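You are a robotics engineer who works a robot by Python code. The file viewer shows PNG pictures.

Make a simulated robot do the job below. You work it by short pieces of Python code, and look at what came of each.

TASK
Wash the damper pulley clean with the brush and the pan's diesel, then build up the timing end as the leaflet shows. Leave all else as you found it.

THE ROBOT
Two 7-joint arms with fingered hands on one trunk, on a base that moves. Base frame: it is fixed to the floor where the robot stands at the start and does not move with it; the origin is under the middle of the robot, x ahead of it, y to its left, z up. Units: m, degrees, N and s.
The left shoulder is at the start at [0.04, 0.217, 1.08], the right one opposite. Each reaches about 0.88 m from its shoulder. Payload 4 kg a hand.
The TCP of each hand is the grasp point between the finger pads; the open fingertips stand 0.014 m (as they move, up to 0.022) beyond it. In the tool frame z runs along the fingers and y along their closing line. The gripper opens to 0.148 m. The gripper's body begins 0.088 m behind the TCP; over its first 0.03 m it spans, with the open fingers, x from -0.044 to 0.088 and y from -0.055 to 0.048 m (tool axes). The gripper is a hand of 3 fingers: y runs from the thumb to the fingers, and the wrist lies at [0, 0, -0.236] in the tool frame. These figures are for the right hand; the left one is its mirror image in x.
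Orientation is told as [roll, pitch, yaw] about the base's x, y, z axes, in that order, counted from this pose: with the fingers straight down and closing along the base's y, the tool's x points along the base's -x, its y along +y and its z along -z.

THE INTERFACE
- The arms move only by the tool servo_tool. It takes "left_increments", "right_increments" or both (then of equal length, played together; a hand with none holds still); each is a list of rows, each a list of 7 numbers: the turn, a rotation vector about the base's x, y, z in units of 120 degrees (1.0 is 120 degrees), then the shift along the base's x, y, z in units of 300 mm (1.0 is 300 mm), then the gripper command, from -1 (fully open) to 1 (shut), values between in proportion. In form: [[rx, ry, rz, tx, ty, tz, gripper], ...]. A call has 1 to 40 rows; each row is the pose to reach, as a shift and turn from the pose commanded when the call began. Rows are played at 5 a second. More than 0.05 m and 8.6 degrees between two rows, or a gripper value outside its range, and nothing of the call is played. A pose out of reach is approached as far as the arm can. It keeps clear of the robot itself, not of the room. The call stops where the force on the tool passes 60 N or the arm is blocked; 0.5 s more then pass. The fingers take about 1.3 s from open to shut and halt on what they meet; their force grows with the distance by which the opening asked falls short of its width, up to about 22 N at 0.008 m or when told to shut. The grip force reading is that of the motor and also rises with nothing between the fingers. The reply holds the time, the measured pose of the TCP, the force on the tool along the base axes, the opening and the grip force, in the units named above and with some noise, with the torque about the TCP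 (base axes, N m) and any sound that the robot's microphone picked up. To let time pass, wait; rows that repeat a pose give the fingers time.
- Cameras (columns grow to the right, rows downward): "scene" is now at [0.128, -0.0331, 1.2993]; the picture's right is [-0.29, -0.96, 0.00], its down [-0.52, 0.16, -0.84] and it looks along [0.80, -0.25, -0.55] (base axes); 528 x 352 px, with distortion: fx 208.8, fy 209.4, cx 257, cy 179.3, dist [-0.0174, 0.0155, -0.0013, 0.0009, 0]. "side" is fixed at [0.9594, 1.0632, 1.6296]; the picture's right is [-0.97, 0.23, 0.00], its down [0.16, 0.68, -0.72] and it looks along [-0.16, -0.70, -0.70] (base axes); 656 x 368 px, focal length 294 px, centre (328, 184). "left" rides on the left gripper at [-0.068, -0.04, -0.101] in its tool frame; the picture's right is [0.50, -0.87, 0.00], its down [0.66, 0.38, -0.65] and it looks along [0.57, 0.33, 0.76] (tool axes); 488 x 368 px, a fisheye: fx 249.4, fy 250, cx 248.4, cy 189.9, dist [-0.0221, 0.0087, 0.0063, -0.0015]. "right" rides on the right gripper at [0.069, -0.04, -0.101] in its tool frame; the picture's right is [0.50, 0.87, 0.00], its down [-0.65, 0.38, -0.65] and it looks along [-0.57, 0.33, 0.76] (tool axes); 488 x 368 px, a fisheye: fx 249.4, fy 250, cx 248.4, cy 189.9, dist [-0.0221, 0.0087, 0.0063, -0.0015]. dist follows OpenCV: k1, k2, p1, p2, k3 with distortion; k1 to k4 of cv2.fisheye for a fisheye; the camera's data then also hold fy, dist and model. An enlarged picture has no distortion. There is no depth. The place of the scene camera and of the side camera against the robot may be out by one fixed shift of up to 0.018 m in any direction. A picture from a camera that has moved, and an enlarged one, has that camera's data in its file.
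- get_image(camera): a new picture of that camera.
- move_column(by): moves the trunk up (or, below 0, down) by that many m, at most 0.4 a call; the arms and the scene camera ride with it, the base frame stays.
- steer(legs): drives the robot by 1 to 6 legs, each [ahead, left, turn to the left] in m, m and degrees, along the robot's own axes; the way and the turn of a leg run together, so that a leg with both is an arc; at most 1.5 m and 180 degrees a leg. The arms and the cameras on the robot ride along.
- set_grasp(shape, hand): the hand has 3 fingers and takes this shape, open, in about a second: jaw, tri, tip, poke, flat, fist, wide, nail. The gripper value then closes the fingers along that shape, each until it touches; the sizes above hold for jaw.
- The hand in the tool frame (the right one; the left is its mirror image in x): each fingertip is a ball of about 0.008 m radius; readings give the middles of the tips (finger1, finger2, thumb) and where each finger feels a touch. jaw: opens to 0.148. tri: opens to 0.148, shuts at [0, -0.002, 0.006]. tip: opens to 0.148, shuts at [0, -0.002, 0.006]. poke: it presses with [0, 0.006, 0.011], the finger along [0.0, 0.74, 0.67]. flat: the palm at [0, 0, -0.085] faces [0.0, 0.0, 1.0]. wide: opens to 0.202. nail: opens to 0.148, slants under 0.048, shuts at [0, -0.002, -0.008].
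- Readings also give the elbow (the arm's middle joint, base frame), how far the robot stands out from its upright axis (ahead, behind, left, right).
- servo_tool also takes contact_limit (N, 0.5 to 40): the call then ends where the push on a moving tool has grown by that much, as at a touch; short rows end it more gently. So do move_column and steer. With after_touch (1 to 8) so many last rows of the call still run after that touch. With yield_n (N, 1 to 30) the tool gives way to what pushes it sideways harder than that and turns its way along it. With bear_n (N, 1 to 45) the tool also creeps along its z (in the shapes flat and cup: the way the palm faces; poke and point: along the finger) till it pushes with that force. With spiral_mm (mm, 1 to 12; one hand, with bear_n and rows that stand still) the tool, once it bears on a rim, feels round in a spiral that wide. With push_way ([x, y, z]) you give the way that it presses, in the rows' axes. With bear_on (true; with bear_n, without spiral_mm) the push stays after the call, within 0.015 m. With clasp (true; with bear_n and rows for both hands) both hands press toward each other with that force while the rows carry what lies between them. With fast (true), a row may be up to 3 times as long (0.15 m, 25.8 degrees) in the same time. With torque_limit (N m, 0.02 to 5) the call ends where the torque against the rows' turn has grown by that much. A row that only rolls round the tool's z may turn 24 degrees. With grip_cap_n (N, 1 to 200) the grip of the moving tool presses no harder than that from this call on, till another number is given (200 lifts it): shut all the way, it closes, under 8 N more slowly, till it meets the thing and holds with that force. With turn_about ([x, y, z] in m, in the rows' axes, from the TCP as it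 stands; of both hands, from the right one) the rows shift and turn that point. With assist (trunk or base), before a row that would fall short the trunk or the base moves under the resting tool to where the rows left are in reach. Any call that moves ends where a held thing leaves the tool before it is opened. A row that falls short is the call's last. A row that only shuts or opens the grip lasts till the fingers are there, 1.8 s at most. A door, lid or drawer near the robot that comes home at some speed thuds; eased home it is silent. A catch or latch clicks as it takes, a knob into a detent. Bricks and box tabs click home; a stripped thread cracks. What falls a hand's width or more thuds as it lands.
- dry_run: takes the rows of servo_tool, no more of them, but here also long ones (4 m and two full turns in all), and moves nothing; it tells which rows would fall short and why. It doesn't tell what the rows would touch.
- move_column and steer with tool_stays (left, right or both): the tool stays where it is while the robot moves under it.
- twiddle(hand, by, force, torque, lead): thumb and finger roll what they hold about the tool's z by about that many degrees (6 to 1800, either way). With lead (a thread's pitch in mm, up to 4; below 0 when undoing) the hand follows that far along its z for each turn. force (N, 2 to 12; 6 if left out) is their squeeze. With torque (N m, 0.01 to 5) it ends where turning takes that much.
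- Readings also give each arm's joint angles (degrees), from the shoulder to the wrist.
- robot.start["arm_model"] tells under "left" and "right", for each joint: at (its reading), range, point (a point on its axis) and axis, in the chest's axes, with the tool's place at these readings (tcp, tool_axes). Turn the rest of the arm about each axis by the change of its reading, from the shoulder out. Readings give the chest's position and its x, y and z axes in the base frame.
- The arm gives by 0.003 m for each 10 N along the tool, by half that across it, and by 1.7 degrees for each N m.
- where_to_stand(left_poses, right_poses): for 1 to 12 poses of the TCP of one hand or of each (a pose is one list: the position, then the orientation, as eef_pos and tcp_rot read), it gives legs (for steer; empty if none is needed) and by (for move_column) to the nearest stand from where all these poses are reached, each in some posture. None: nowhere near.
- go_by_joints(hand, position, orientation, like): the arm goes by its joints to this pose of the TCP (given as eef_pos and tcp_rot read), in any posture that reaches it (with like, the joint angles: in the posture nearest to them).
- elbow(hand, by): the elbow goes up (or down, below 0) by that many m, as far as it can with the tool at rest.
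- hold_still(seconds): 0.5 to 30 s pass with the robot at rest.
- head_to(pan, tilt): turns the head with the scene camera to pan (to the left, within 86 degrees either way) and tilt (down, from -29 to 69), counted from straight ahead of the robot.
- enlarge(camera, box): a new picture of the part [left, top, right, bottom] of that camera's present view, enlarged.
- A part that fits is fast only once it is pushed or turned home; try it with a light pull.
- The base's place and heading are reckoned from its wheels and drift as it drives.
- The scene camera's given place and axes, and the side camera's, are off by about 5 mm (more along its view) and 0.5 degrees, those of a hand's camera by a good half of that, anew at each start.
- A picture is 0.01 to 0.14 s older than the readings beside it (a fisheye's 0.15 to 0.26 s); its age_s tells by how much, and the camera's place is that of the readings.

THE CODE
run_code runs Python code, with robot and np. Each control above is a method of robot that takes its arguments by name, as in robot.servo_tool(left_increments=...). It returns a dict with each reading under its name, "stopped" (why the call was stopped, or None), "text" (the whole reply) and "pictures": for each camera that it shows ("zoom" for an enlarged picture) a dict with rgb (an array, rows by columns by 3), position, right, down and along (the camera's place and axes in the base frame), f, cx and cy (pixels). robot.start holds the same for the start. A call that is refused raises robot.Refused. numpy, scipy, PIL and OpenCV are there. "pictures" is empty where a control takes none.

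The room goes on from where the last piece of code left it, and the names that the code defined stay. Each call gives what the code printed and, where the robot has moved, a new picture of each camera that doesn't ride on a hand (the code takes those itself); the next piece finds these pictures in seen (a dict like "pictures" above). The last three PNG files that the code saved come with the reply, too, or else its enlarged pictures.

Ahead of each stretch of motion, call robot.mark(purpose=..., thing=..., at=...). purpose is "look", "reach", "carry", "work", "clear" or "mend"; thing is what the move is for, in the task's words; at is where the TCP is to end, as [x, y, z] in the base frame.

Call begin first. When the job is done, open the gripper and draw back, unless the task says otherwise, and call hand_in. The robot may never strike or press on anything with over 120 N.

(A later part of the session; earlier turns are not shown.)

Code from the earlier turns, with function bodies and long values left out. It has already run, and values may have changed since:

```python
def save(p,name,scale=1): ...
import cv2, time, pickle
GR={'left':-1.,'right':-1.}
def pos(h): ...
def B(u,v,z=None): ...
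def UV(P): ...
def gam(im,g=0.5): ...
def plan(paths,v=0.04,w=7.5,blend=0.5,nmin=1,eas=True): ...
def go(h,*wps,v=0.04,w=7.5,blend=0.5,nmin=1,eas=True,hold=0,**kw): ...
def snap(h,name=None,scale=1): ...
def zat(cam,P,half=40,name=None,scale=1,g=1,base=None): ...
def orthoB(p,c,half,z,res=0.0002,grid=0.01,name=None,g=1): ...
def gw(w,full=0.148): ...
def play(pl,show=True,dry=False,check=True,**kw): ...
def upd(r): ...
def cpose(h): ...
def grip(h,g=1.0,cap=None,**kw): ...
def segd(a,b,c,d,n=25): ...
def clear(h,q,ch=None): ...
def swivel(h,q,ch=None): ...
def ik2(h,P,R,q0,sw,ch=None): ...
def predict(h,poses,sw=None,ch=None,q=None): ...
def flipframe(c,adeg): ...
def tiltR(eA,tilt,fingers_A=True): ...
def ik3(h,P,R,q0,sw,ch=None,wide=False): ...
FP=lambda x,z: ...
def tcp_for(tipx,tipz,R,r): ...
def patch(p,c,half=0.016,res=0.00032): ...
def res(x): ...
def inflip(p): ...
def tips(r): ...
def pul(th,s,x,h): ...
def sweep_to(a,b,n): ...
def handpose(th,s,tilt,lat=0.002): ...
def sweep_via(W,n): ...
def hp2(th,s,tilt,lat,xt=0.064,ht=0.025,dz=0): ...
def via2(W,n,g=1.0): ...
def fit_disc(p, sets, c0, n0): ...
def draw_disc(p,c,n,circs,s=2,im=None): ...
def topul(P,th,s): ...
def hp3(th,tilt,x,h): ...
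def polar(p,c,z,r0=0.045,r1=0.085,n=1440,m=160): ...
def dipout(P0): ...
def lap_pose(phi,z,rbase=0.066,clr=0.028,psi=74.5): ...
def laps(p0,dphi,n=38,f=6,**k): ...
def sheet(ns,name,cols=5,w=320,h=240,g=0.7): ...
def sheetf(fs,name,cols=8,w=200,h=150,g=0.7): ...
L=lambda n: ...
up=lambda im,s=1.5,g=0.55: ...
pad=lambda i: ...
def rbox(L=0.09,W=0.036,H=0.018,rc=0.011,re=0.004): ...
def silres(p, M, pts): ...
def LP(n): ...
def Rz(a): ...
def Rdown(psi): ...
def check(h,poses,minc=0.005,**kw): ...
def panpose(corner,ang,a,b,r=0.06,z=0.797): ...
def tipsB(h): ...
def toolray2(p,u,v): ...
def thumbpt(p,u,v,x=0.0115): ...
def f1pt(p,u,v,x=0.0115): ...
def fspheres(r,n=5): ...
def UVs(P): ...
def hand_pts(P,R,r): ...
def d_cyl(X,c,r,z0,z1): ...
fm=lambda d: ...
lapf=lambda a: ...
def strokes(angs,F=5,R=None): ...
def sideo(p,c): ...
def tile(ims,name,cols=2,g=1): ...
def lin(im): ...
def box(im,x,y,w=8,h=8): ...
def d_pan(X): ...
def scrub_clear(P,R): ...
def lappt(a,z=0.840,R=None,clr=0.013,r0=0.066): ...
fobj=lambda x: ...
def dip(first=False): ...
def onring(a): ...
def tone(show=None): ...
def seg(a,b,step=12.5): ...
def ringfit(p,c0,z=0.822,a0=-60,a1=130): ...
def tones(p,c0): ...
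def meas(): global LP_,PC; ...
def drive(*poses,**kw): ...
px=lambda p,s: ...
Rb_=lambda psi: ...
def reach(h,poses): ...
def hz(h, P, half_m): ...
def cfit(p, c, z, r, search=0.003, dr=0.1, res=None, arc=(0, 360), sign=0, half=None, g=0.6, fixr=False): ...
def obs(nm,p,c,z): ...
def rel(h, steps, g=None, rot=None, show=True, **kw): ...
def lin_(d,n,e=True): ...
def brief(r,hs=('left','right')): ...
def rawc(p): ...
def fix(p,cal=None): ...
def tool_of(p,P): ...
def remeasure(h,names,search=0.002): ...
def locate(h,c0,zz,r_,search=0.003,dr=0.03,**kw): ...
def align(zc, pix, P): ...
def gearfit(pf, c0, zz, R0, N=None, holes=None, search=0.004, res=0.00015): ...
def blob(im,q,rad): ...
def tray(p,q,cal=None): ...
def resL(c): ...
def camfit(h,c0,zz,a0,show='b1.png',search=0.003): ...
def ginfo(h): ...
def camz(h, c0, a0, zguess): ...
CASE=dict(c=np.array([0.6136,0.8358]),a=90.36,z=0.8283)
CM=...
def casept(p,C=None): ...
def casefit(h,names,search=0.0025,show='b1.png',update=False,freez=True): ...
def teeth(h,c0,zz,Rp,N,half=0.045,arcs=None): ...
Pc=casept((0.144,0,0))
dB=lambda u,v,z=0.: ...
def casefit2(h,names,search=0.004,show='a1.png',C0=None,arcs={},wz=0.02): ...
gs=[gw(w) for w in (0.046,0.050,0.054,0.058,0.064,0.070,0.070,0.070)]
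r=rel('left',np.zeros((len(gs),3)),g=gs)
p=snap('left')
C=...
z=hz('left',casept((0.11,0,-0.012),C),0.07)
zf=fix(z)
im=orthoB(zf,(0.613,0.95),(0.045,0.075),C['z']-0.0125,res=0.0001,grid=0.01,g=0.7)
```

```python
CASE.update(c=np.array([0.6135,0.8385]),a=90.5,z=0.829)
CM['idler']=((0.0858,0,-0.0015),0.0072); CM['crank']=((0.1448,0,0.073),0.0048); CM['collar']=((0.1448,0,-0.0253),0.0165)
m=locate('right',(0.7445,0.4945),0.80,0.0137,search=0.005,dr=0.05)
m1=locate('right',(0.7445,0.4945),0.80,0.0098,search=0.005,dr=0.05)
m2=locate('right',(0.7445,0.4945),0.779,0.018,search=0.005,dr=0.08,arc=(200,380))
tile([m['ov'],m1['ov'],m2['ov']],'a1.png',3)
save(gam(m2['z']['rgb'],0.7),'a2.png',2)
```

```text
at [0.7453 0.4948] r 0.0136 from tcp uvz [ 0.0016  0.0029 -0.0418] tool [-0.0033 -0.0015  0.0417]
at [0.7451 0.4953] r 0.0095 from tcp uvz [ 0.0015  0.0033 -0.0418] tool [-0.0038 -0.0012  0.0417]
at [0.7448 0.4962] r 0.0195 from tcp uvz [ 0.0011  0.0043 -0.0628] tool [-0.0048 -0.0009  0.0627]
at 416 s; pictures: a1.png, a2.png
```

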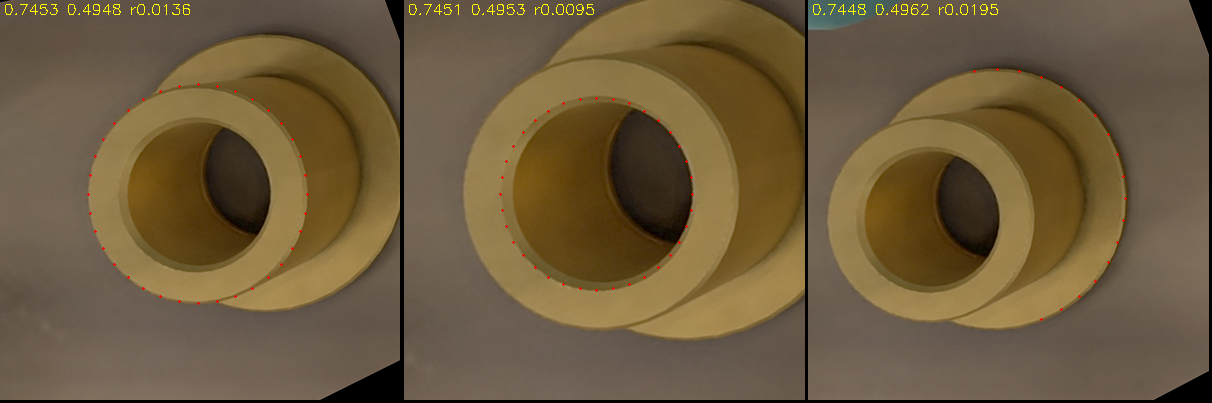

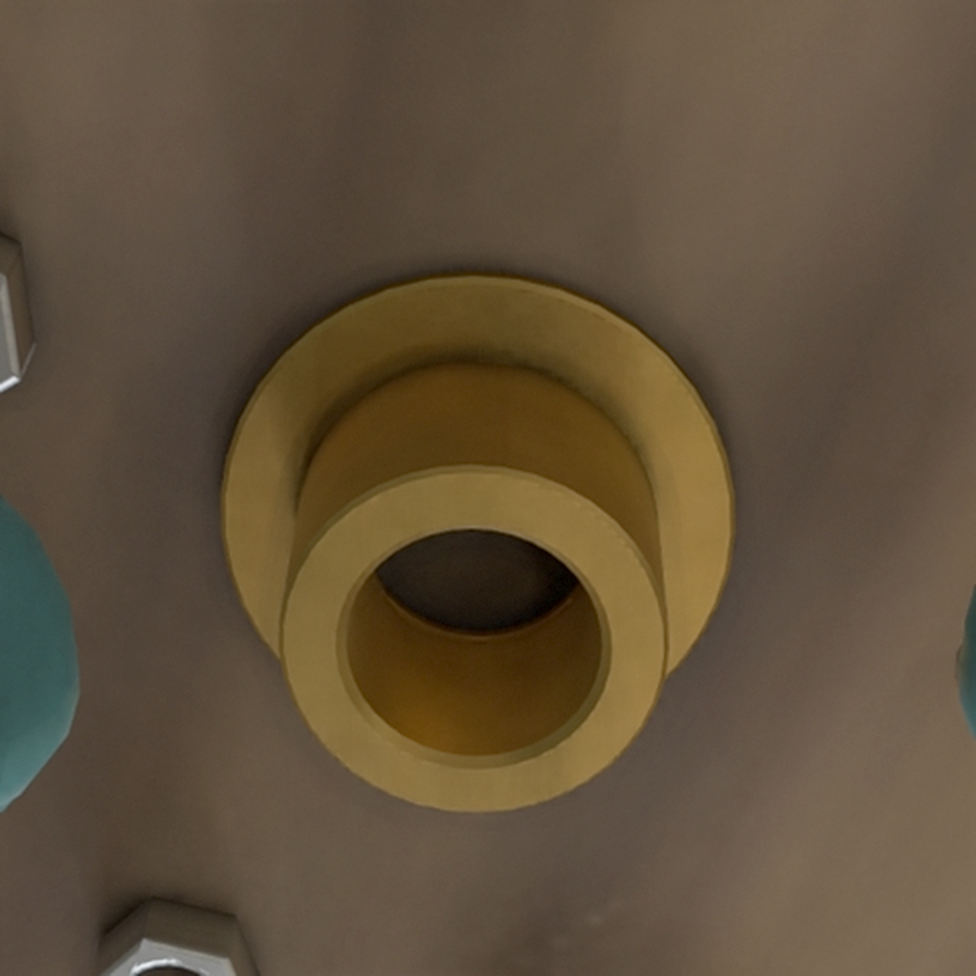

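```python
robot.mark(purpose='reach',thing='bush',at=list(B(0.7448,0.4962,0.7975)))
Rr=m2['zf']['Rt']; d=Rr@np.array([-0.0043,0.0001,0]); d[2]=-0.0445
Pr,Rr0=cpose('right'); Pl,Rl0=cpose('left')
pl=plan({'left':[(Pl+[0,0,0.095],Rl0,GR['left'])],'right':[(Pr+d*[1,1,0.5],Rr0,gw(0.046)),(Pr+d,Rr0,gw(0.040))]},v=0.03)
for h in pl: pl[h]+=[pl[h][-1]]*1
r=play(pl)
r=grip('right',1.0,cap=10); ginfo('right')
r=upd(robot.set_grasp(shape='nail',hand='left')); GR['left']=-1.0; brief(r,('left',))
m=locate('right',UV(pos('right'))[:2],fix(snap('right'))['tcp'][2],0.0138,search=0.004,dr=0.06)
save(gam(snap('right')['rgb'],0.7),'a2.png',2); save(m['ov'],'a1.png')
```

```text
t=417.4 stop=None
 left uvz=[0.6145 0.9837 0.9384] rot=[0.0, 0.0, 54.8] F=[-0.1, 0.4, -0.3] T=[0.02, 0.01, 0.01] w=0.0697 gf=0.0 el=[0.53 1.25 1.14]
 right uvz=[0.7449 0.4959 0.7966] rot=[0.4, 0.2, 64.9] F=[0.3, 0.5, 0.5] T=[0.01, 0.01, 0.02] w=0.0404 gf=0.1 el=[0.53 0.32 1.11]
t=419.0 stop=None
 right uvz=[0.7449 0.4959 0.7964] rot=[0.4, 0.2, 64.9] F=[-0.02, -0.08, 0.21] T=[0.02, 0.02, 0.0] w=0.0239 gf=9.9 el=[0.53 0.32 1.11]
   touch=[[0.0121, 0.0063, 0.0063], [-0.0135, 0.0071, 0.0068], [-0.0006, -0.0128, 0.0062]]
  tips [[0.0172, 0.0086, 0.0064], [-0.0167, 0.0102, 0.005], [-0.0002, -0.0191, 0.0058]]
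t=419.9 stop=None
 left uvz=[0.6145 0.9837 0.9382] rot=[0.0, 0.0, 54.8] F=[0.7, -0.7, 0.4] T=[0.01, -0.06, -0.04] w=0.1425 gf=0.1 el=[0.53 1.25 1.14]
at [0.7434 0.4952] r 0.0136 from tcp uvz [-0.0011  0.0004  0.    ] tool [-0.0002  0.0011  0.    ]
at 420 s; pictures: scene, side, a2.png, a1.png
```

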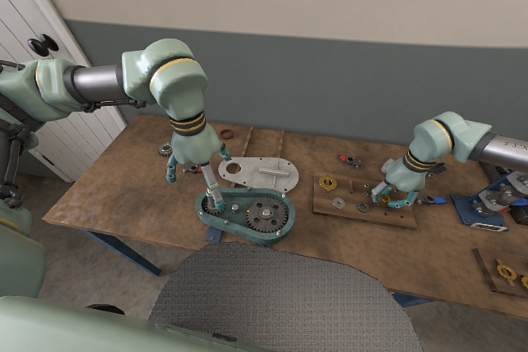

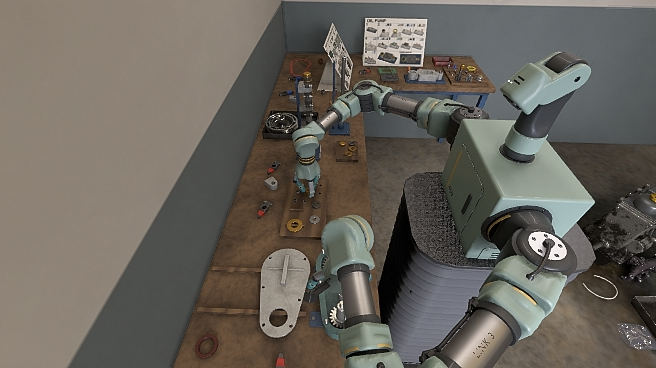

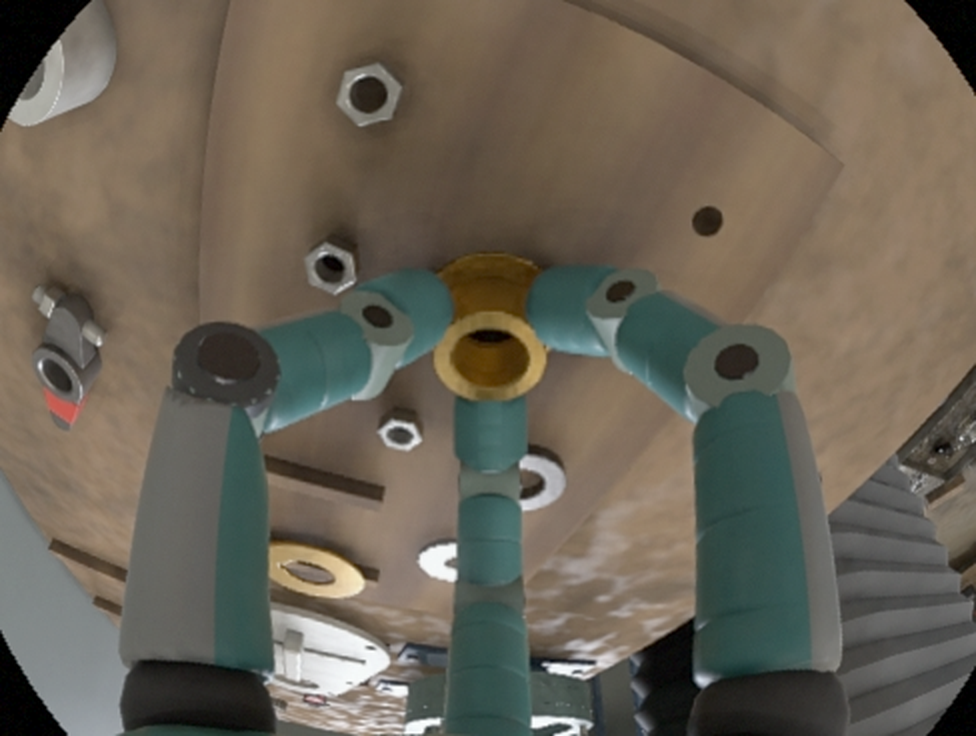

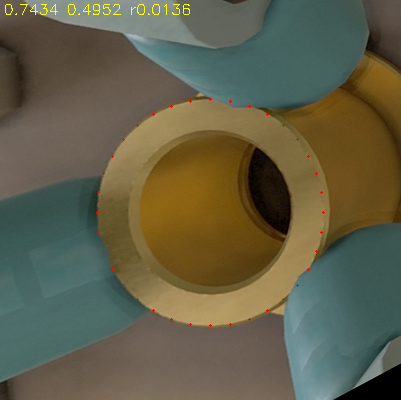

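```python
gn=lambda w:gw(w,0.1425)
Pi=UV(casept((0.0858,0,0)))
robot.mark(purpose='carry',thing='bush',at=list(B(Pi[0],Pi[1],0.829)))
pl=plan({'left':[(B(0.72,1.12,0.92),Rb_(75),gn(0.09)),(B(0.83,1.25,0.85),Rb_(80),gn(0.05)),(B(0.835,1.256,0.80),Rb_(80),gn(0.047))],
 'right':[(B(0.743,0.498,0.85),Rb_(81),1),(B(0.66,0.75,0.90),Rb_(86),1),(B(Pi[0],Pi[1]-0.01,0.885),Rb_(90),1),(B(Pi[0],Pi[1],0.860),Rb_(90),1)]})
for h in pl: pl[h]+=[pl[h][-1]]*4
r=play(pl)
zf=fix(snap('right')); zt=zf['tcp'][2]
m=locate('right',UV(zf['tcp'])[:2],zt,0.0137,search=0.003,dr=0.04)
m1=locate('right',UV(zf['tcp'])[:2],zt-0.0175,0.0195,search=0.003,dr=0.04,arc=(275,325),fixr=True)
C=casefit2('right',['idler','stBR','dowB','cam','stFR'],search=0.004)
print('stub from tcp',UV(casept((0.0858,0,0),C)-C['tcp']).round(4))
tile([m['ov'],m1['ov']],'a3.png',2)
save(gam(snap('right')['rgb'],0.7),'a2.png',2)
```

```text
t=424.8 stop=None
 left uvz=[0.8347 1.2558 0.8013] rot=[-0.1, 0.2, 64.5] F=[0.09, -0.02, -0.09] T=[0.04, -0.04, 0.01] w=0.0492 gf=0.1 el=[0.56 1.22 1.09]
 right uvz=[0.6123 0.9251 0.8628] rot=[-0.2, 0.1, 74.3] F=[0.17, 0.3, -0.64] T=[0.02, 0.0, -0.01] w=0.0238 gf=10.3 el=[0.62 0.65 1.12]
   touch=[[0.0121, 0.0073, 0.0055], [-0.0135, 0.0064, 0.0052], [-0.0003, -0.0141, 0.0066]]
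at [0.6111 0.9249] r 0.0136 from tcp uvz [-0.0007  0.0003  0.    ] tool [-0.0003  0.0007 -0.    ]
at [0.6112 0.9247] r 0.0195 from tcp uvz [-0.0006  0.0001 -0.0175] tool [-0.0002  0.0006  0.0175]
case [0.6128 0.8355] a 90.66 z 0.8293 res mm [4.7  3.59 0.4  0.7  1.05] tcp [0.6118 0.9246 0.862 ]
stub from tcp [ 0.     -0.0033 -0.0328]
at 425 s; pictures: scene, side, a1.png, a3.png, a2.png
```

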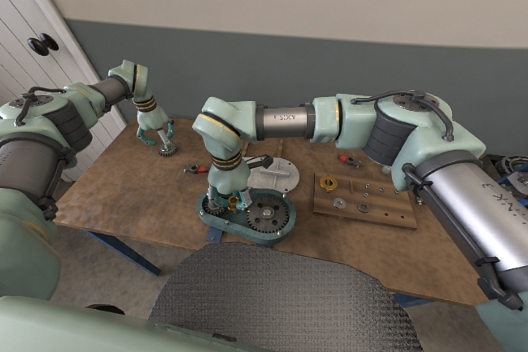

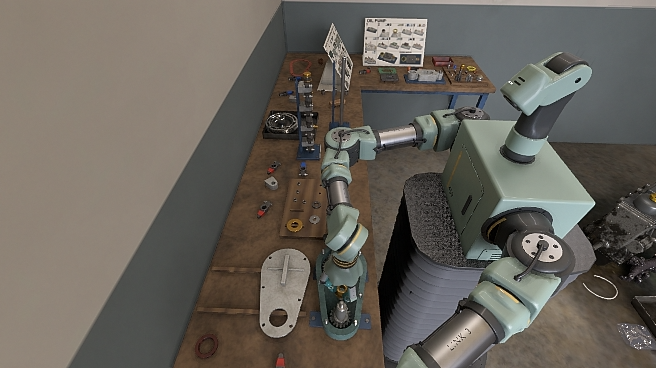

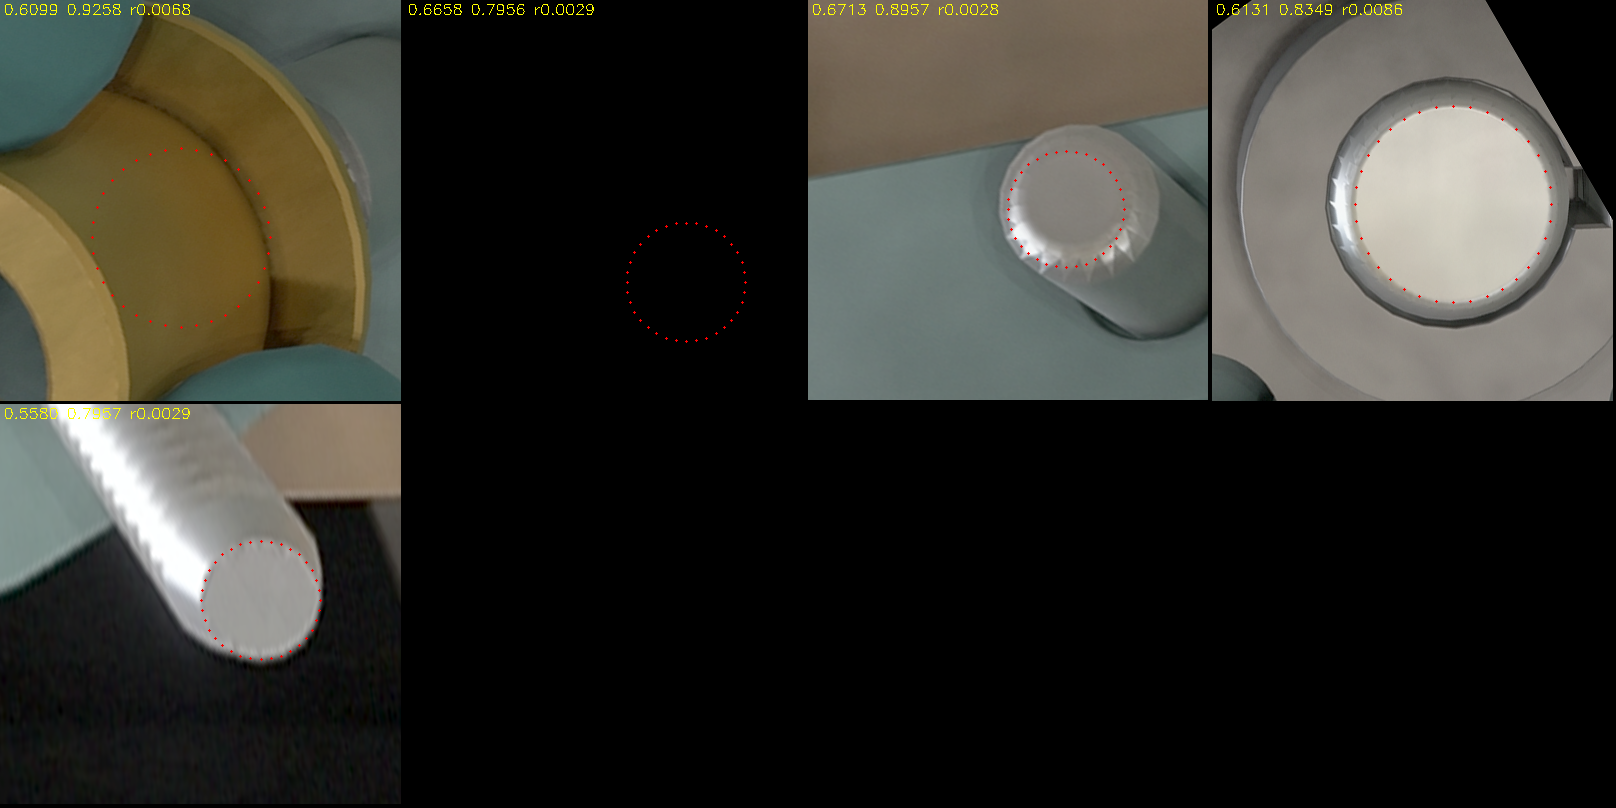

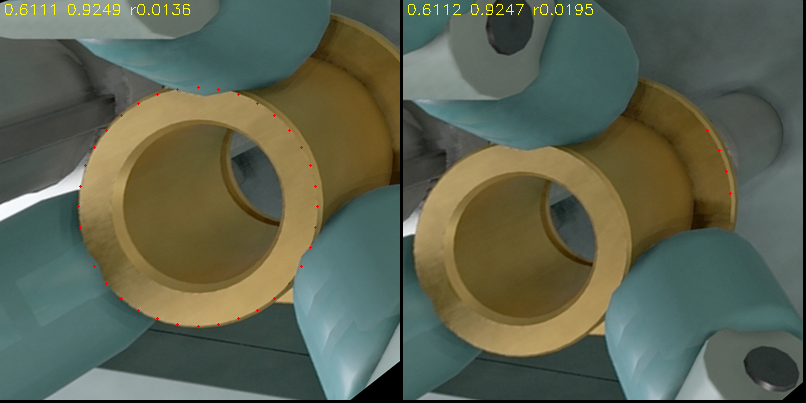

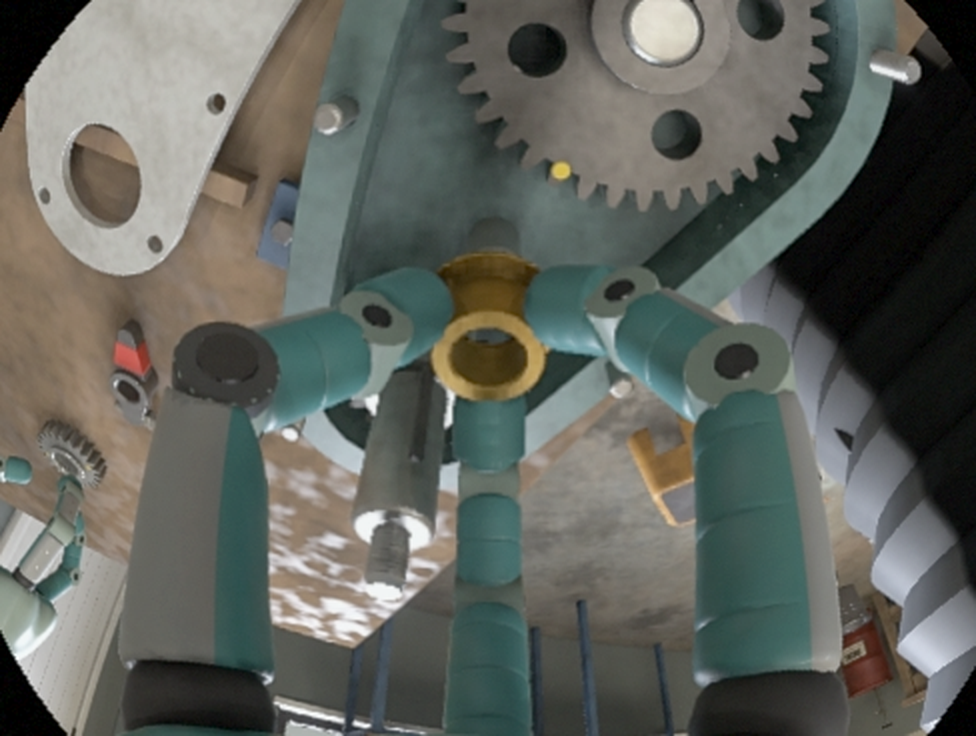

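```python
C=casefit2('right',['crank','dowB','cam','stFR','stBL'],search=0.003,C0=dict(c=np.array([0.613,0.836]),a=90.5,z=0.829))
print('stub from tcp',UV(casept((0.0858,0,0),C)-C['tcp']).round(4))
m2=locate('right',(0.612,0.922),C['z']-0.028,0.009,search=0.003,dr=0.03,arc=(235,365),fixr=True)
z=hz('right',B(0.613,0.87,0.816),0.06); zf=fix(z)
im=orthoB(zf,(0.613,0.87),(0.05,0.07),C['z']-0.0125,res=0.0001,grid=0.01,g=0.7)
save(im,'a2.png'); save(m2['ov'],'a3.png')
```

```text
case [0.6132 0.8353] a 90.66 z 0.8283 res mm [0.63 0.51 0.58 0.17 0.63] tcp [0.6118 0.9246 0.862 ]
stub from tcp [ 0.0004 -0.0035 -0.0338]
at [0.6116 0.9221] r 0.0090 from tcp uvz [-0.0002 -0.0025 -0.0618] tool [0.0024 0.0003 0.0618]
at 425 s; pictures: a1.png, a2.png, a3.png
```

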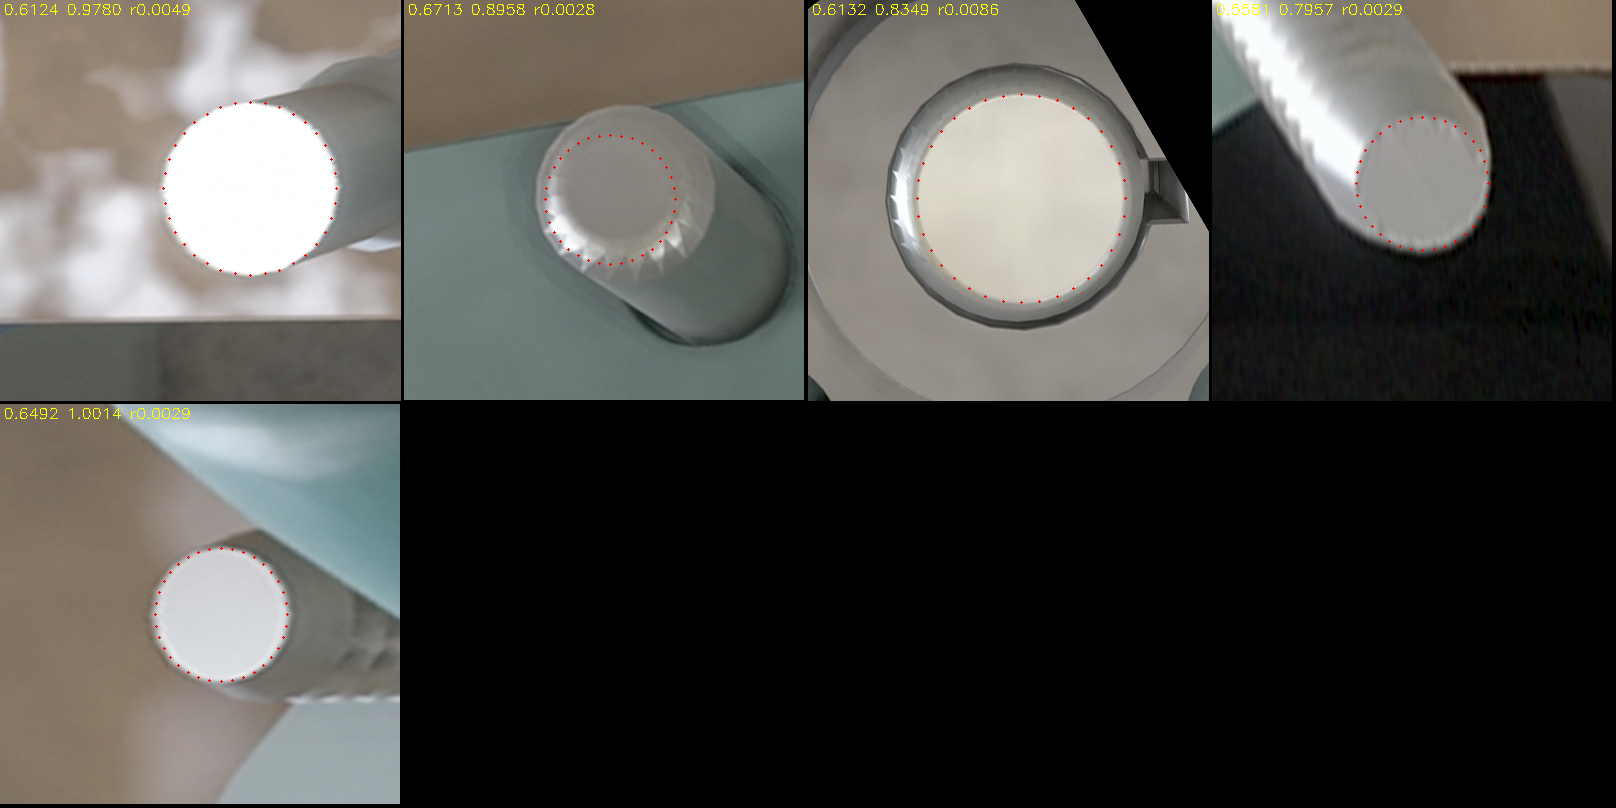

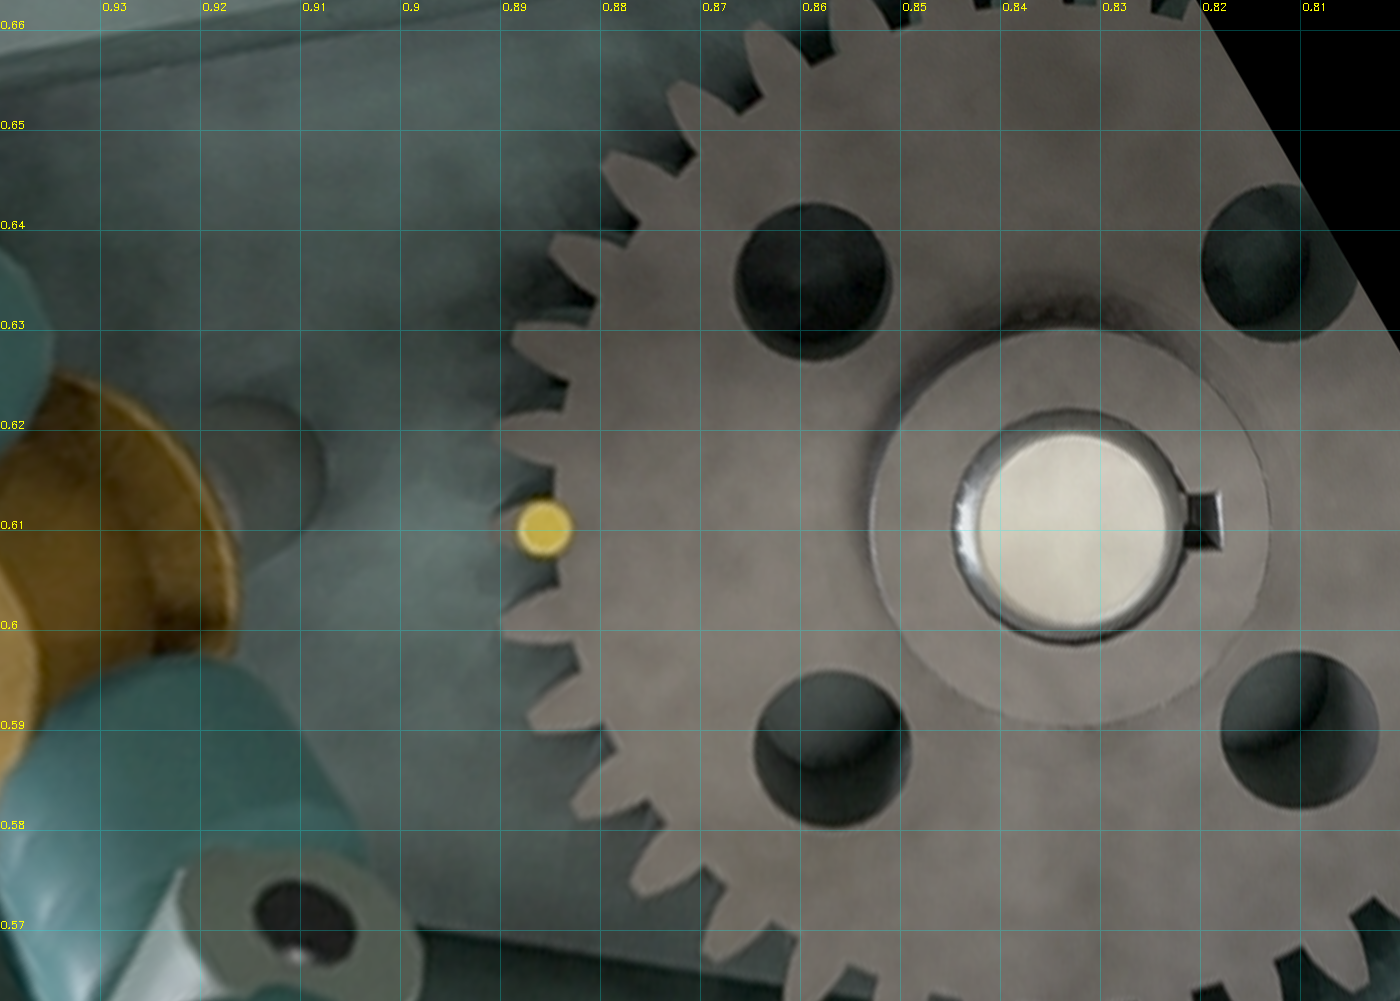

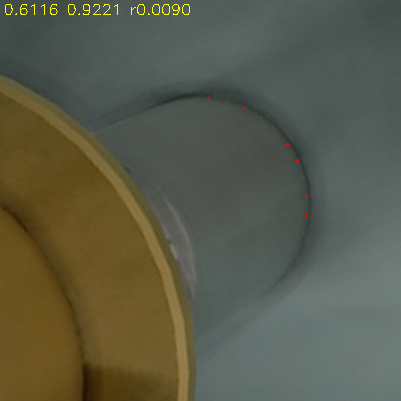

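```python
r=rel('right',[dB(0.0005,-0.002,-0.002),dB(0.0008,-0.003,-0.005),dB(0.0008,-0.003,-0.008)]+[dB(0.0008,-0.003,-0.008-0.004*k) for k in range(1,7)],contact_limit=3)
print(r.get('heard'))
zs=zat('scene',B(0.612,0.922,0.82)+np.array([0,0,0.0145]),(40,27),'a3.png',g=0.7,scale=2)
```

```text
t=427.1 stop=None
 right uvz=[0.6137 0.9209 0.8288] rot=[-0.2, 0.1, 74.3] F=[0.5, 0.2, -1.3] T=[-0.03, 0.01, -0.01] w=0.0238 gf=10.3 el=[0.62 0.64 1.1 ]
   touch=[[0.0128, 0.0066, 0.0064], [-0.0131, 0.0077, 0.0044], [-0.0006, -0.0141, 0.0057]]
None
at 427 s; pictures: scene, side, a3.png
```

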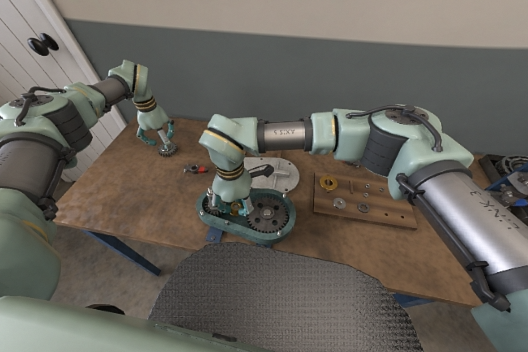

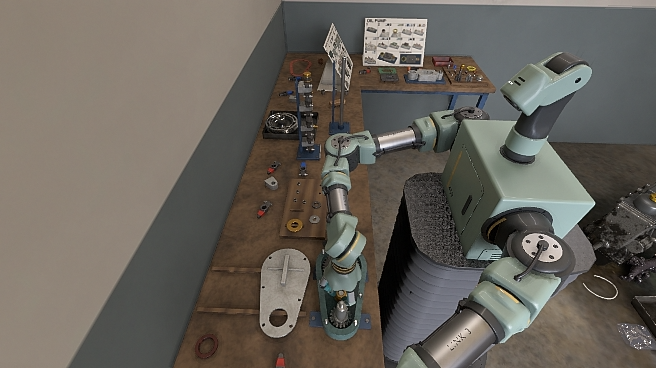

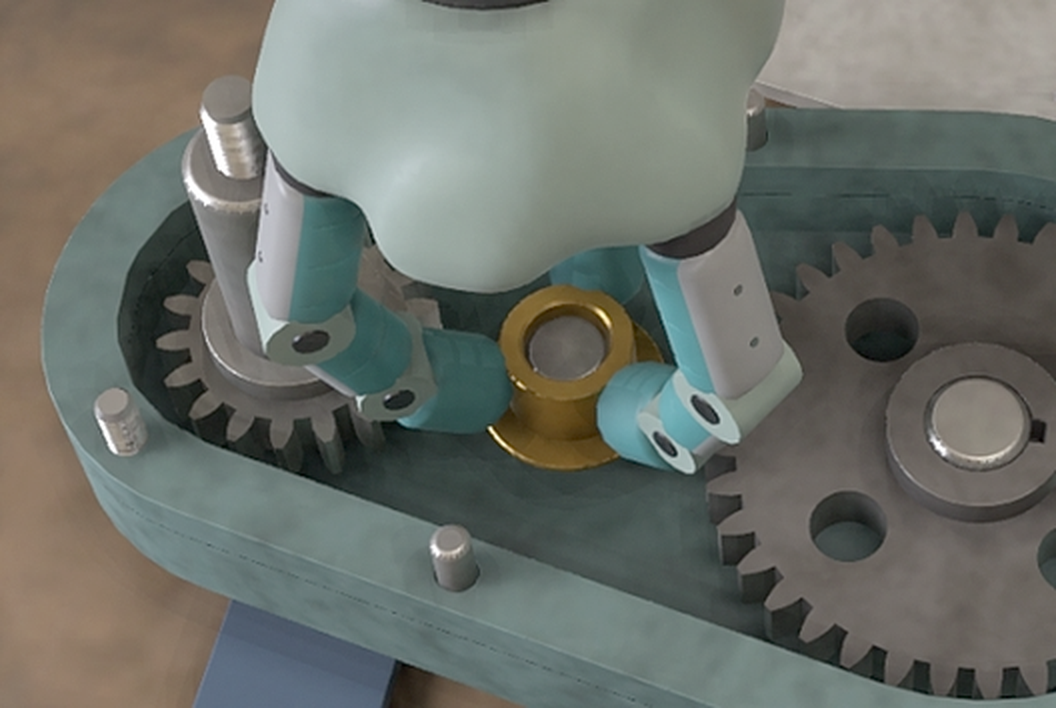

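```python
r=rel('right',lin_([0,0,-0.011],5,False),contact_limit=5)
print(r.get('heard'))
zs=zat('scene',B(0.612,0.922,0.82)+np.array([0,0,0.0145]),(40,27),'a3.png',g=0.7,scale=2)
```

```text
t=428.5 stop=None
 right uvz=[0.6131 0.9224 0.8209] rot=[-0.2, 0.1, 74.3] F=[0.8, 0.1, 3.2] T=[0.01, -0.05, 0.01] w=0.0241 gf=9.7 el=[0.62 0.64 1.09]
   touch=[[0.0117, 0.0054, 0.006], [-0.0122, 0.0072, 0.0053], [-0.0006, -0.0135, 0.0065]]
None
at 428 s; pictures: scene, side, a3.png
```

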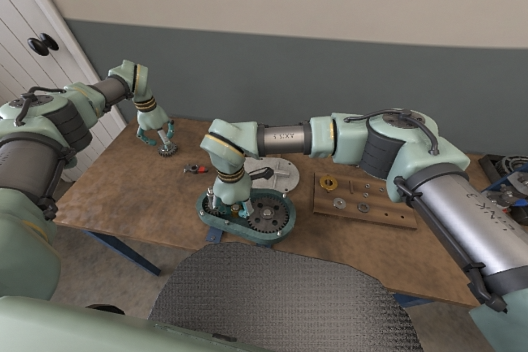

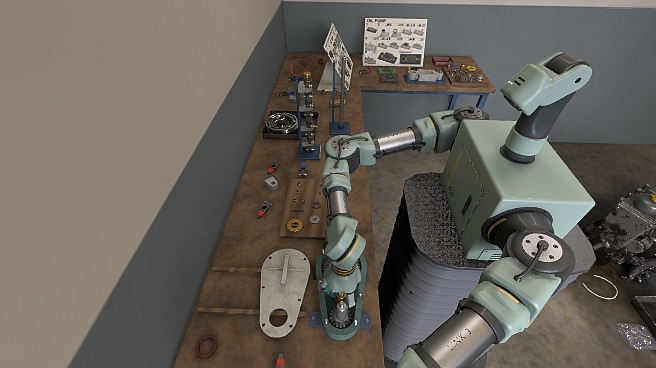

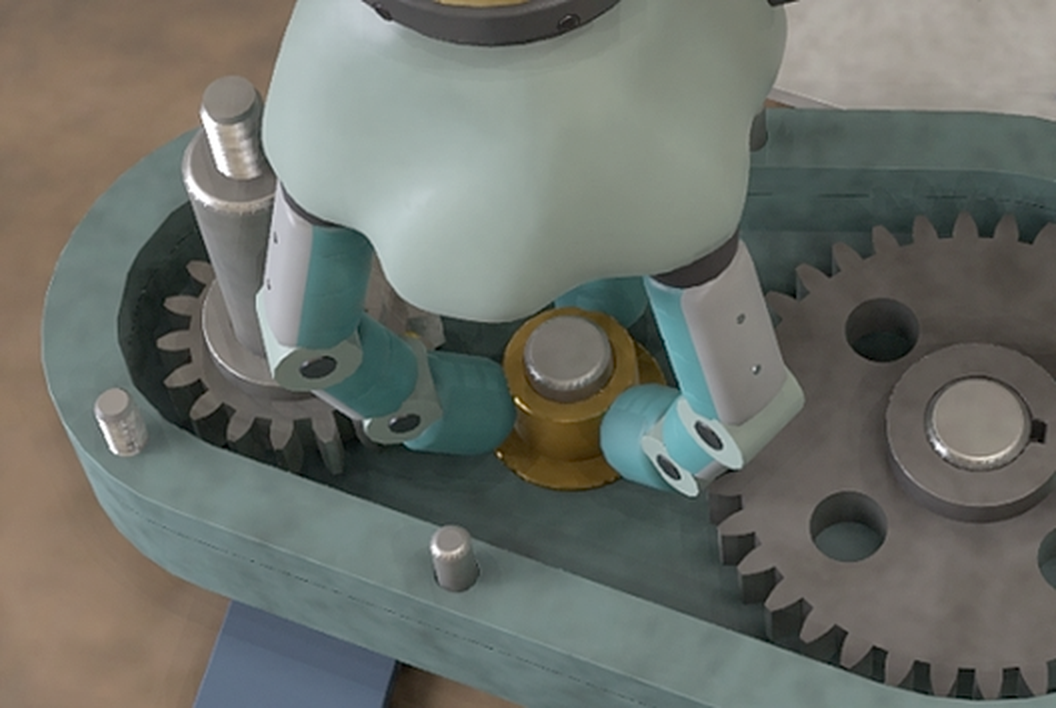

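```python
robot.mark(purpose='clear',thing='bush',at=list(B(0.613,0.922,0.86)))
r=rel('right',[[0,0,0.001],[0,0,0.002],[0,0,0.003]],g=[gw(0.024),gw(0.030),gw(0.031)],show=False)
robot.mark(purpose='reach',thing='cam gear',at=list(B(0.6135,0.835,0.832)))
r=go('right',(B(0.6132,0.922,0.86),Rb_(90),gw(0.032)),(B(0.6135,0.87,0.868),Rb_(90),gw(0.05)),(B(0.6137,0.8345,0.85),Rb_(90),gw(0.068)),hold=3,v=0.03)
m=camfit('right',(0.6128,0.835),0.816,92.3)
C=casefit2('right',['crank','cam','stFR','stBR','dowF'],search=0.003,C0=dict(c=np.array([0.613,0.836]),a=90.5,z=0.829))
```

```text
t=431.8 stop=None
 right uvz=[0.6124 0.8343 0.8514] rot=[-0.2, 0.1, 74.3] F=[-0.01, 0.13, -0.32] T=[0.01, -0.03, -0.01] w=0.0677 gf=0.1 el=[0.63 0.55 1.12]
centre [0.6127 0.8366] dot angle 92.20 radii [0.0335 0.0334 0.0334 0.0334] from tcp [-0.0008  0.002  -0.0362] yaw_b 89.81
case [0.6129 0.8359] a 89.71 z 0.8294 res mm [0.83 1.17 2.02 1.63 1.38] tcp [0.6135 0.8347 0.8522]
at 432 s; pictures: scene, side, b1.png, a1.png
```

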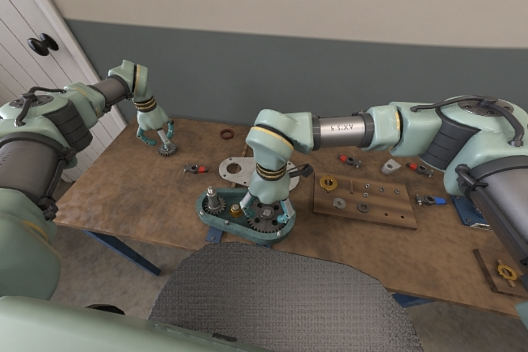

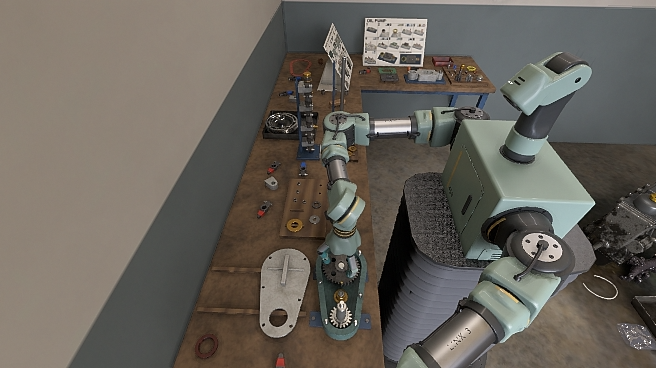

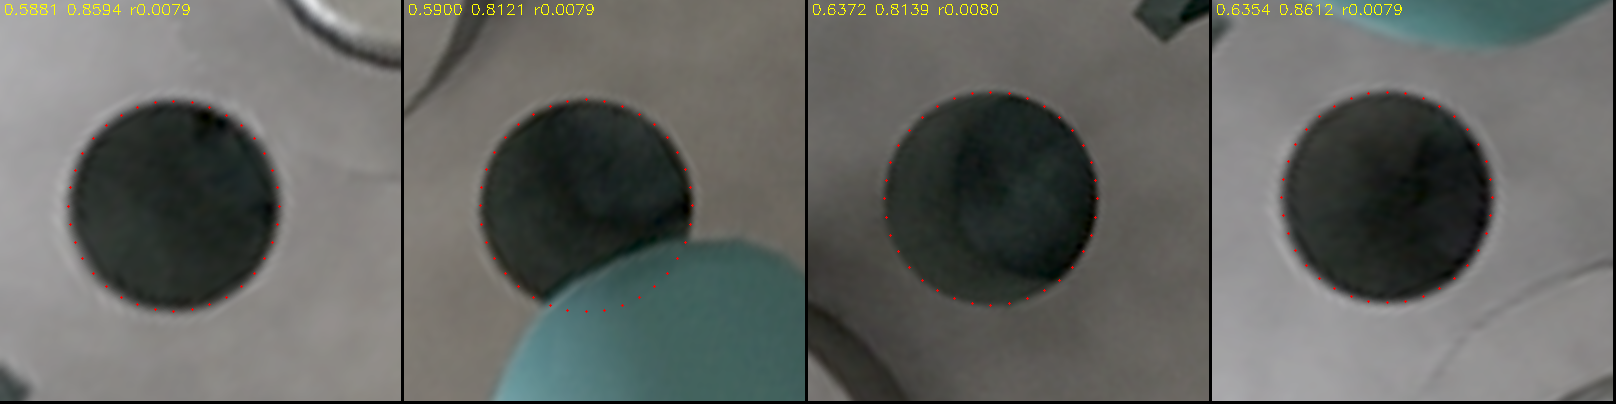

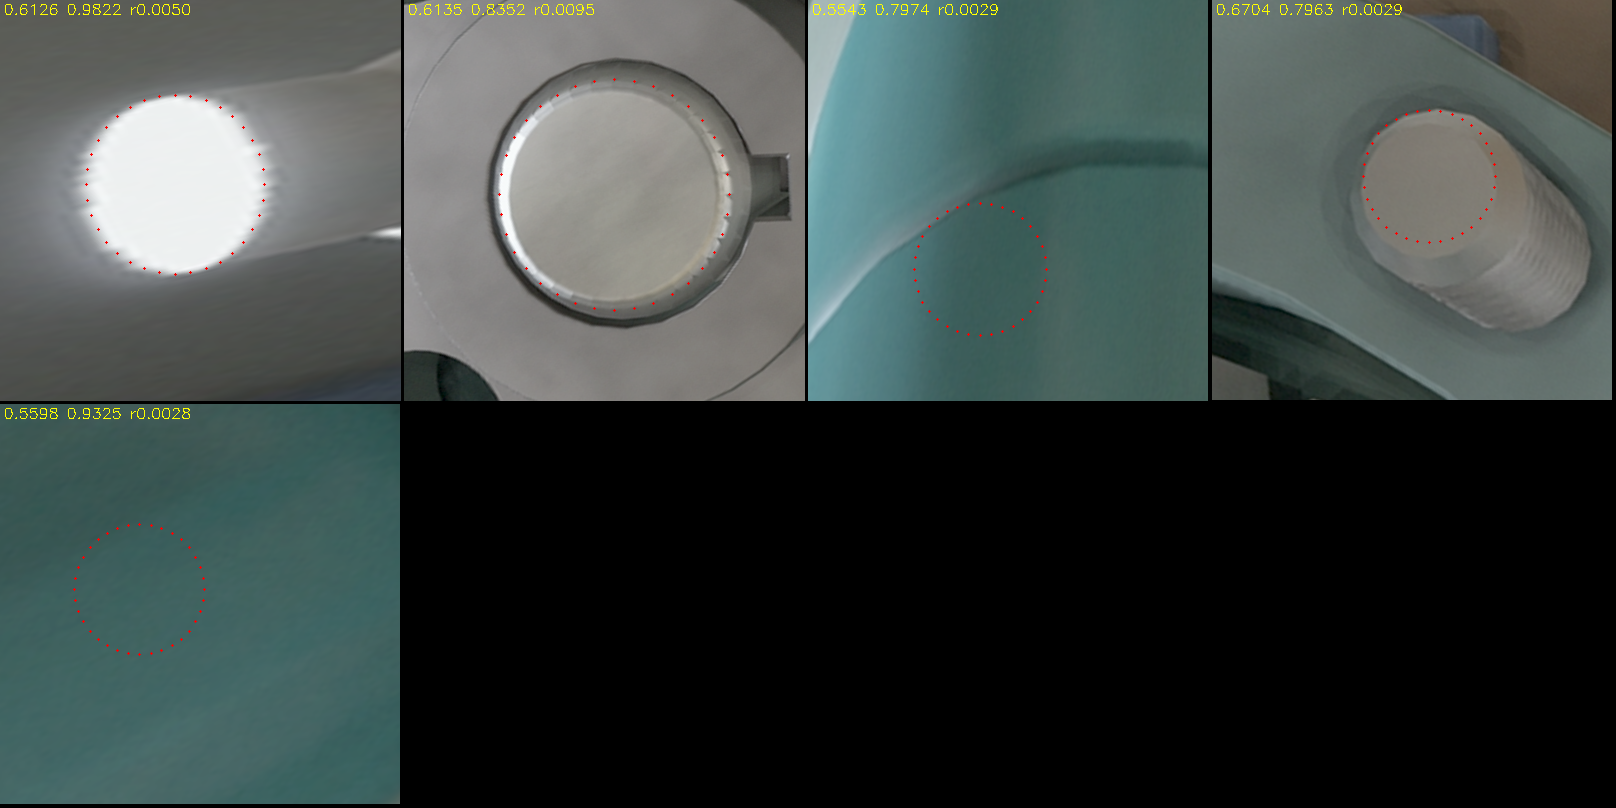

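```python
robot.mark(purpose='work',thing='cam gear',at=list(B(0.6135,0.8355,0.831)))
r=rel('right',[dB(0,0.0005,-0.008),dB(0,0.001,-0.014)],show=False)
r=rel('right',lin_([0,0,-0.009],4,False),contact_limit=6)
r=rel('right',[[0,0,-0.001]]*5,rot=[[0,0,-0.5],[0,0,-1.3],[0,0,-2.1],[0,0,-2.1],[0,0,-2.1]])
m=camfit('right',(0.6128,0.8362),0.816,90.5)
```

```text
t=434.1 stop=None
 right uvz=[0.614  0.8361 0.8314] rot=[-0.1, 0.1, 74.3] F=[-0.4, -0.5, 5.0] T=[0.09, 0.09, -0.02] w=0.0675 gf=0.1 el=[0.63 0.56 1.1 ]
   touch=[[0.0361, 0.0211, 0.0142], [-0.0366, 0.0203, 0.0152], None]
t=435.7 stop=None
 right uvz=[0.6139 0.836  0.8317] rot=[0.1, -0.1, 72.5] F=[-0.38, -1.12, 8.85] T=[0.05, 0.15, 0.13] w=0.0673 gf=0.2 el=[0.63 0.56 1.1 ]
   touch=[[0.0368, 0.0213, 0.0152], [-0.0368, 0.0201, 0.0152], None]
centre [0.6111 0.835 ] dot angle 91.88 radii [0.0334 0.0332 0.0333 0.0333] from tcp [-0.0016 -0.0004 -0.0155] yaw_b 87.93
at 436 s; pictures: scene, side, b1.png
```

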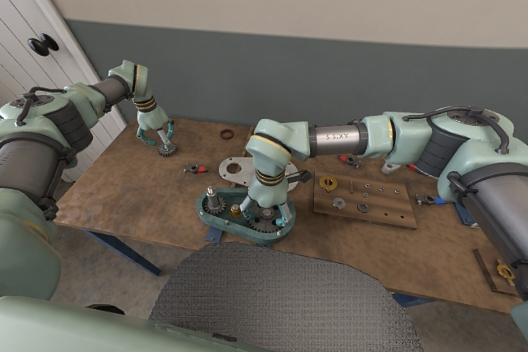

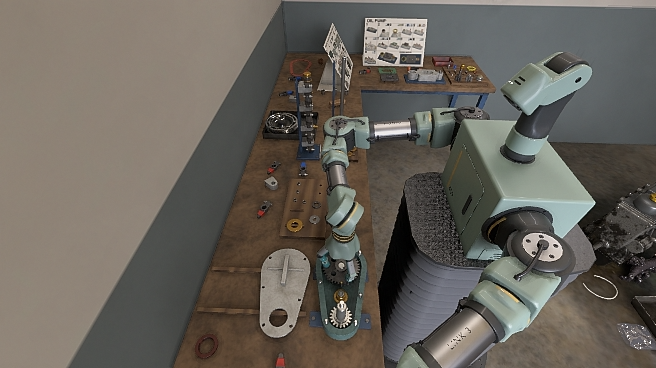

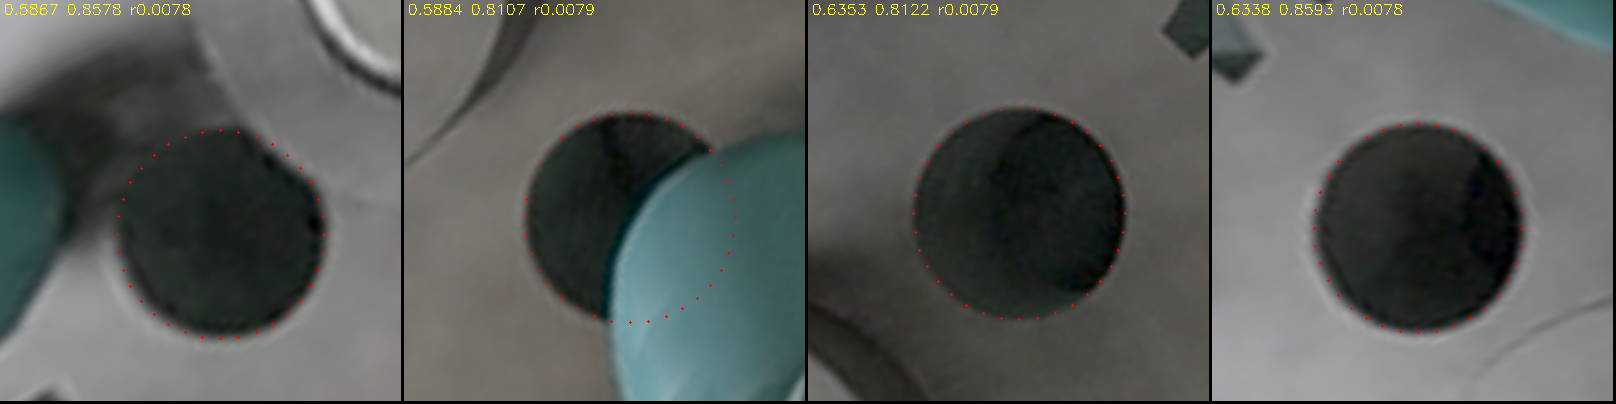

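```python
r=rel('right',[[0,0,0]]*5,rot=[[0,0,-0.6],[0,0,-1.2],[0,0,-1.7],[0,0,-1.7],[0,0,-1.7]],torque_limit=0.25)
m=camfit('right',(0.6115,0.8352),0.816,90.5)
z=hz('right',B(0.612,0.825,0.824),0.015); save(gam(z['rgb'],0.7),'a1.png',2)
```

```text
t=436.8 stop=None
 right uvz=[0.6141 0.8362 0.8316] rot=[-0.1, 0.1, 70.9] F=[0.73, -1.11, 9.84] T=[0.06, 0.19, 0.1] w=0.0684 gf=0.2 el=[0.63 0.56 1.1 ]
   touch=[[0.0365, 0.0216, 0.0152], [-0.0371, 0.0221, 0.0147], None]
centre [0.612 0.835] dot angle 91.29 radii [0.0333 0.0331 0.0332 0.0332] from tcp [-0.0015 -0.0005 -0.015 ] yaw_b 86.45
at 437 s; pictures: scene, side, b1.png, a1.png
```

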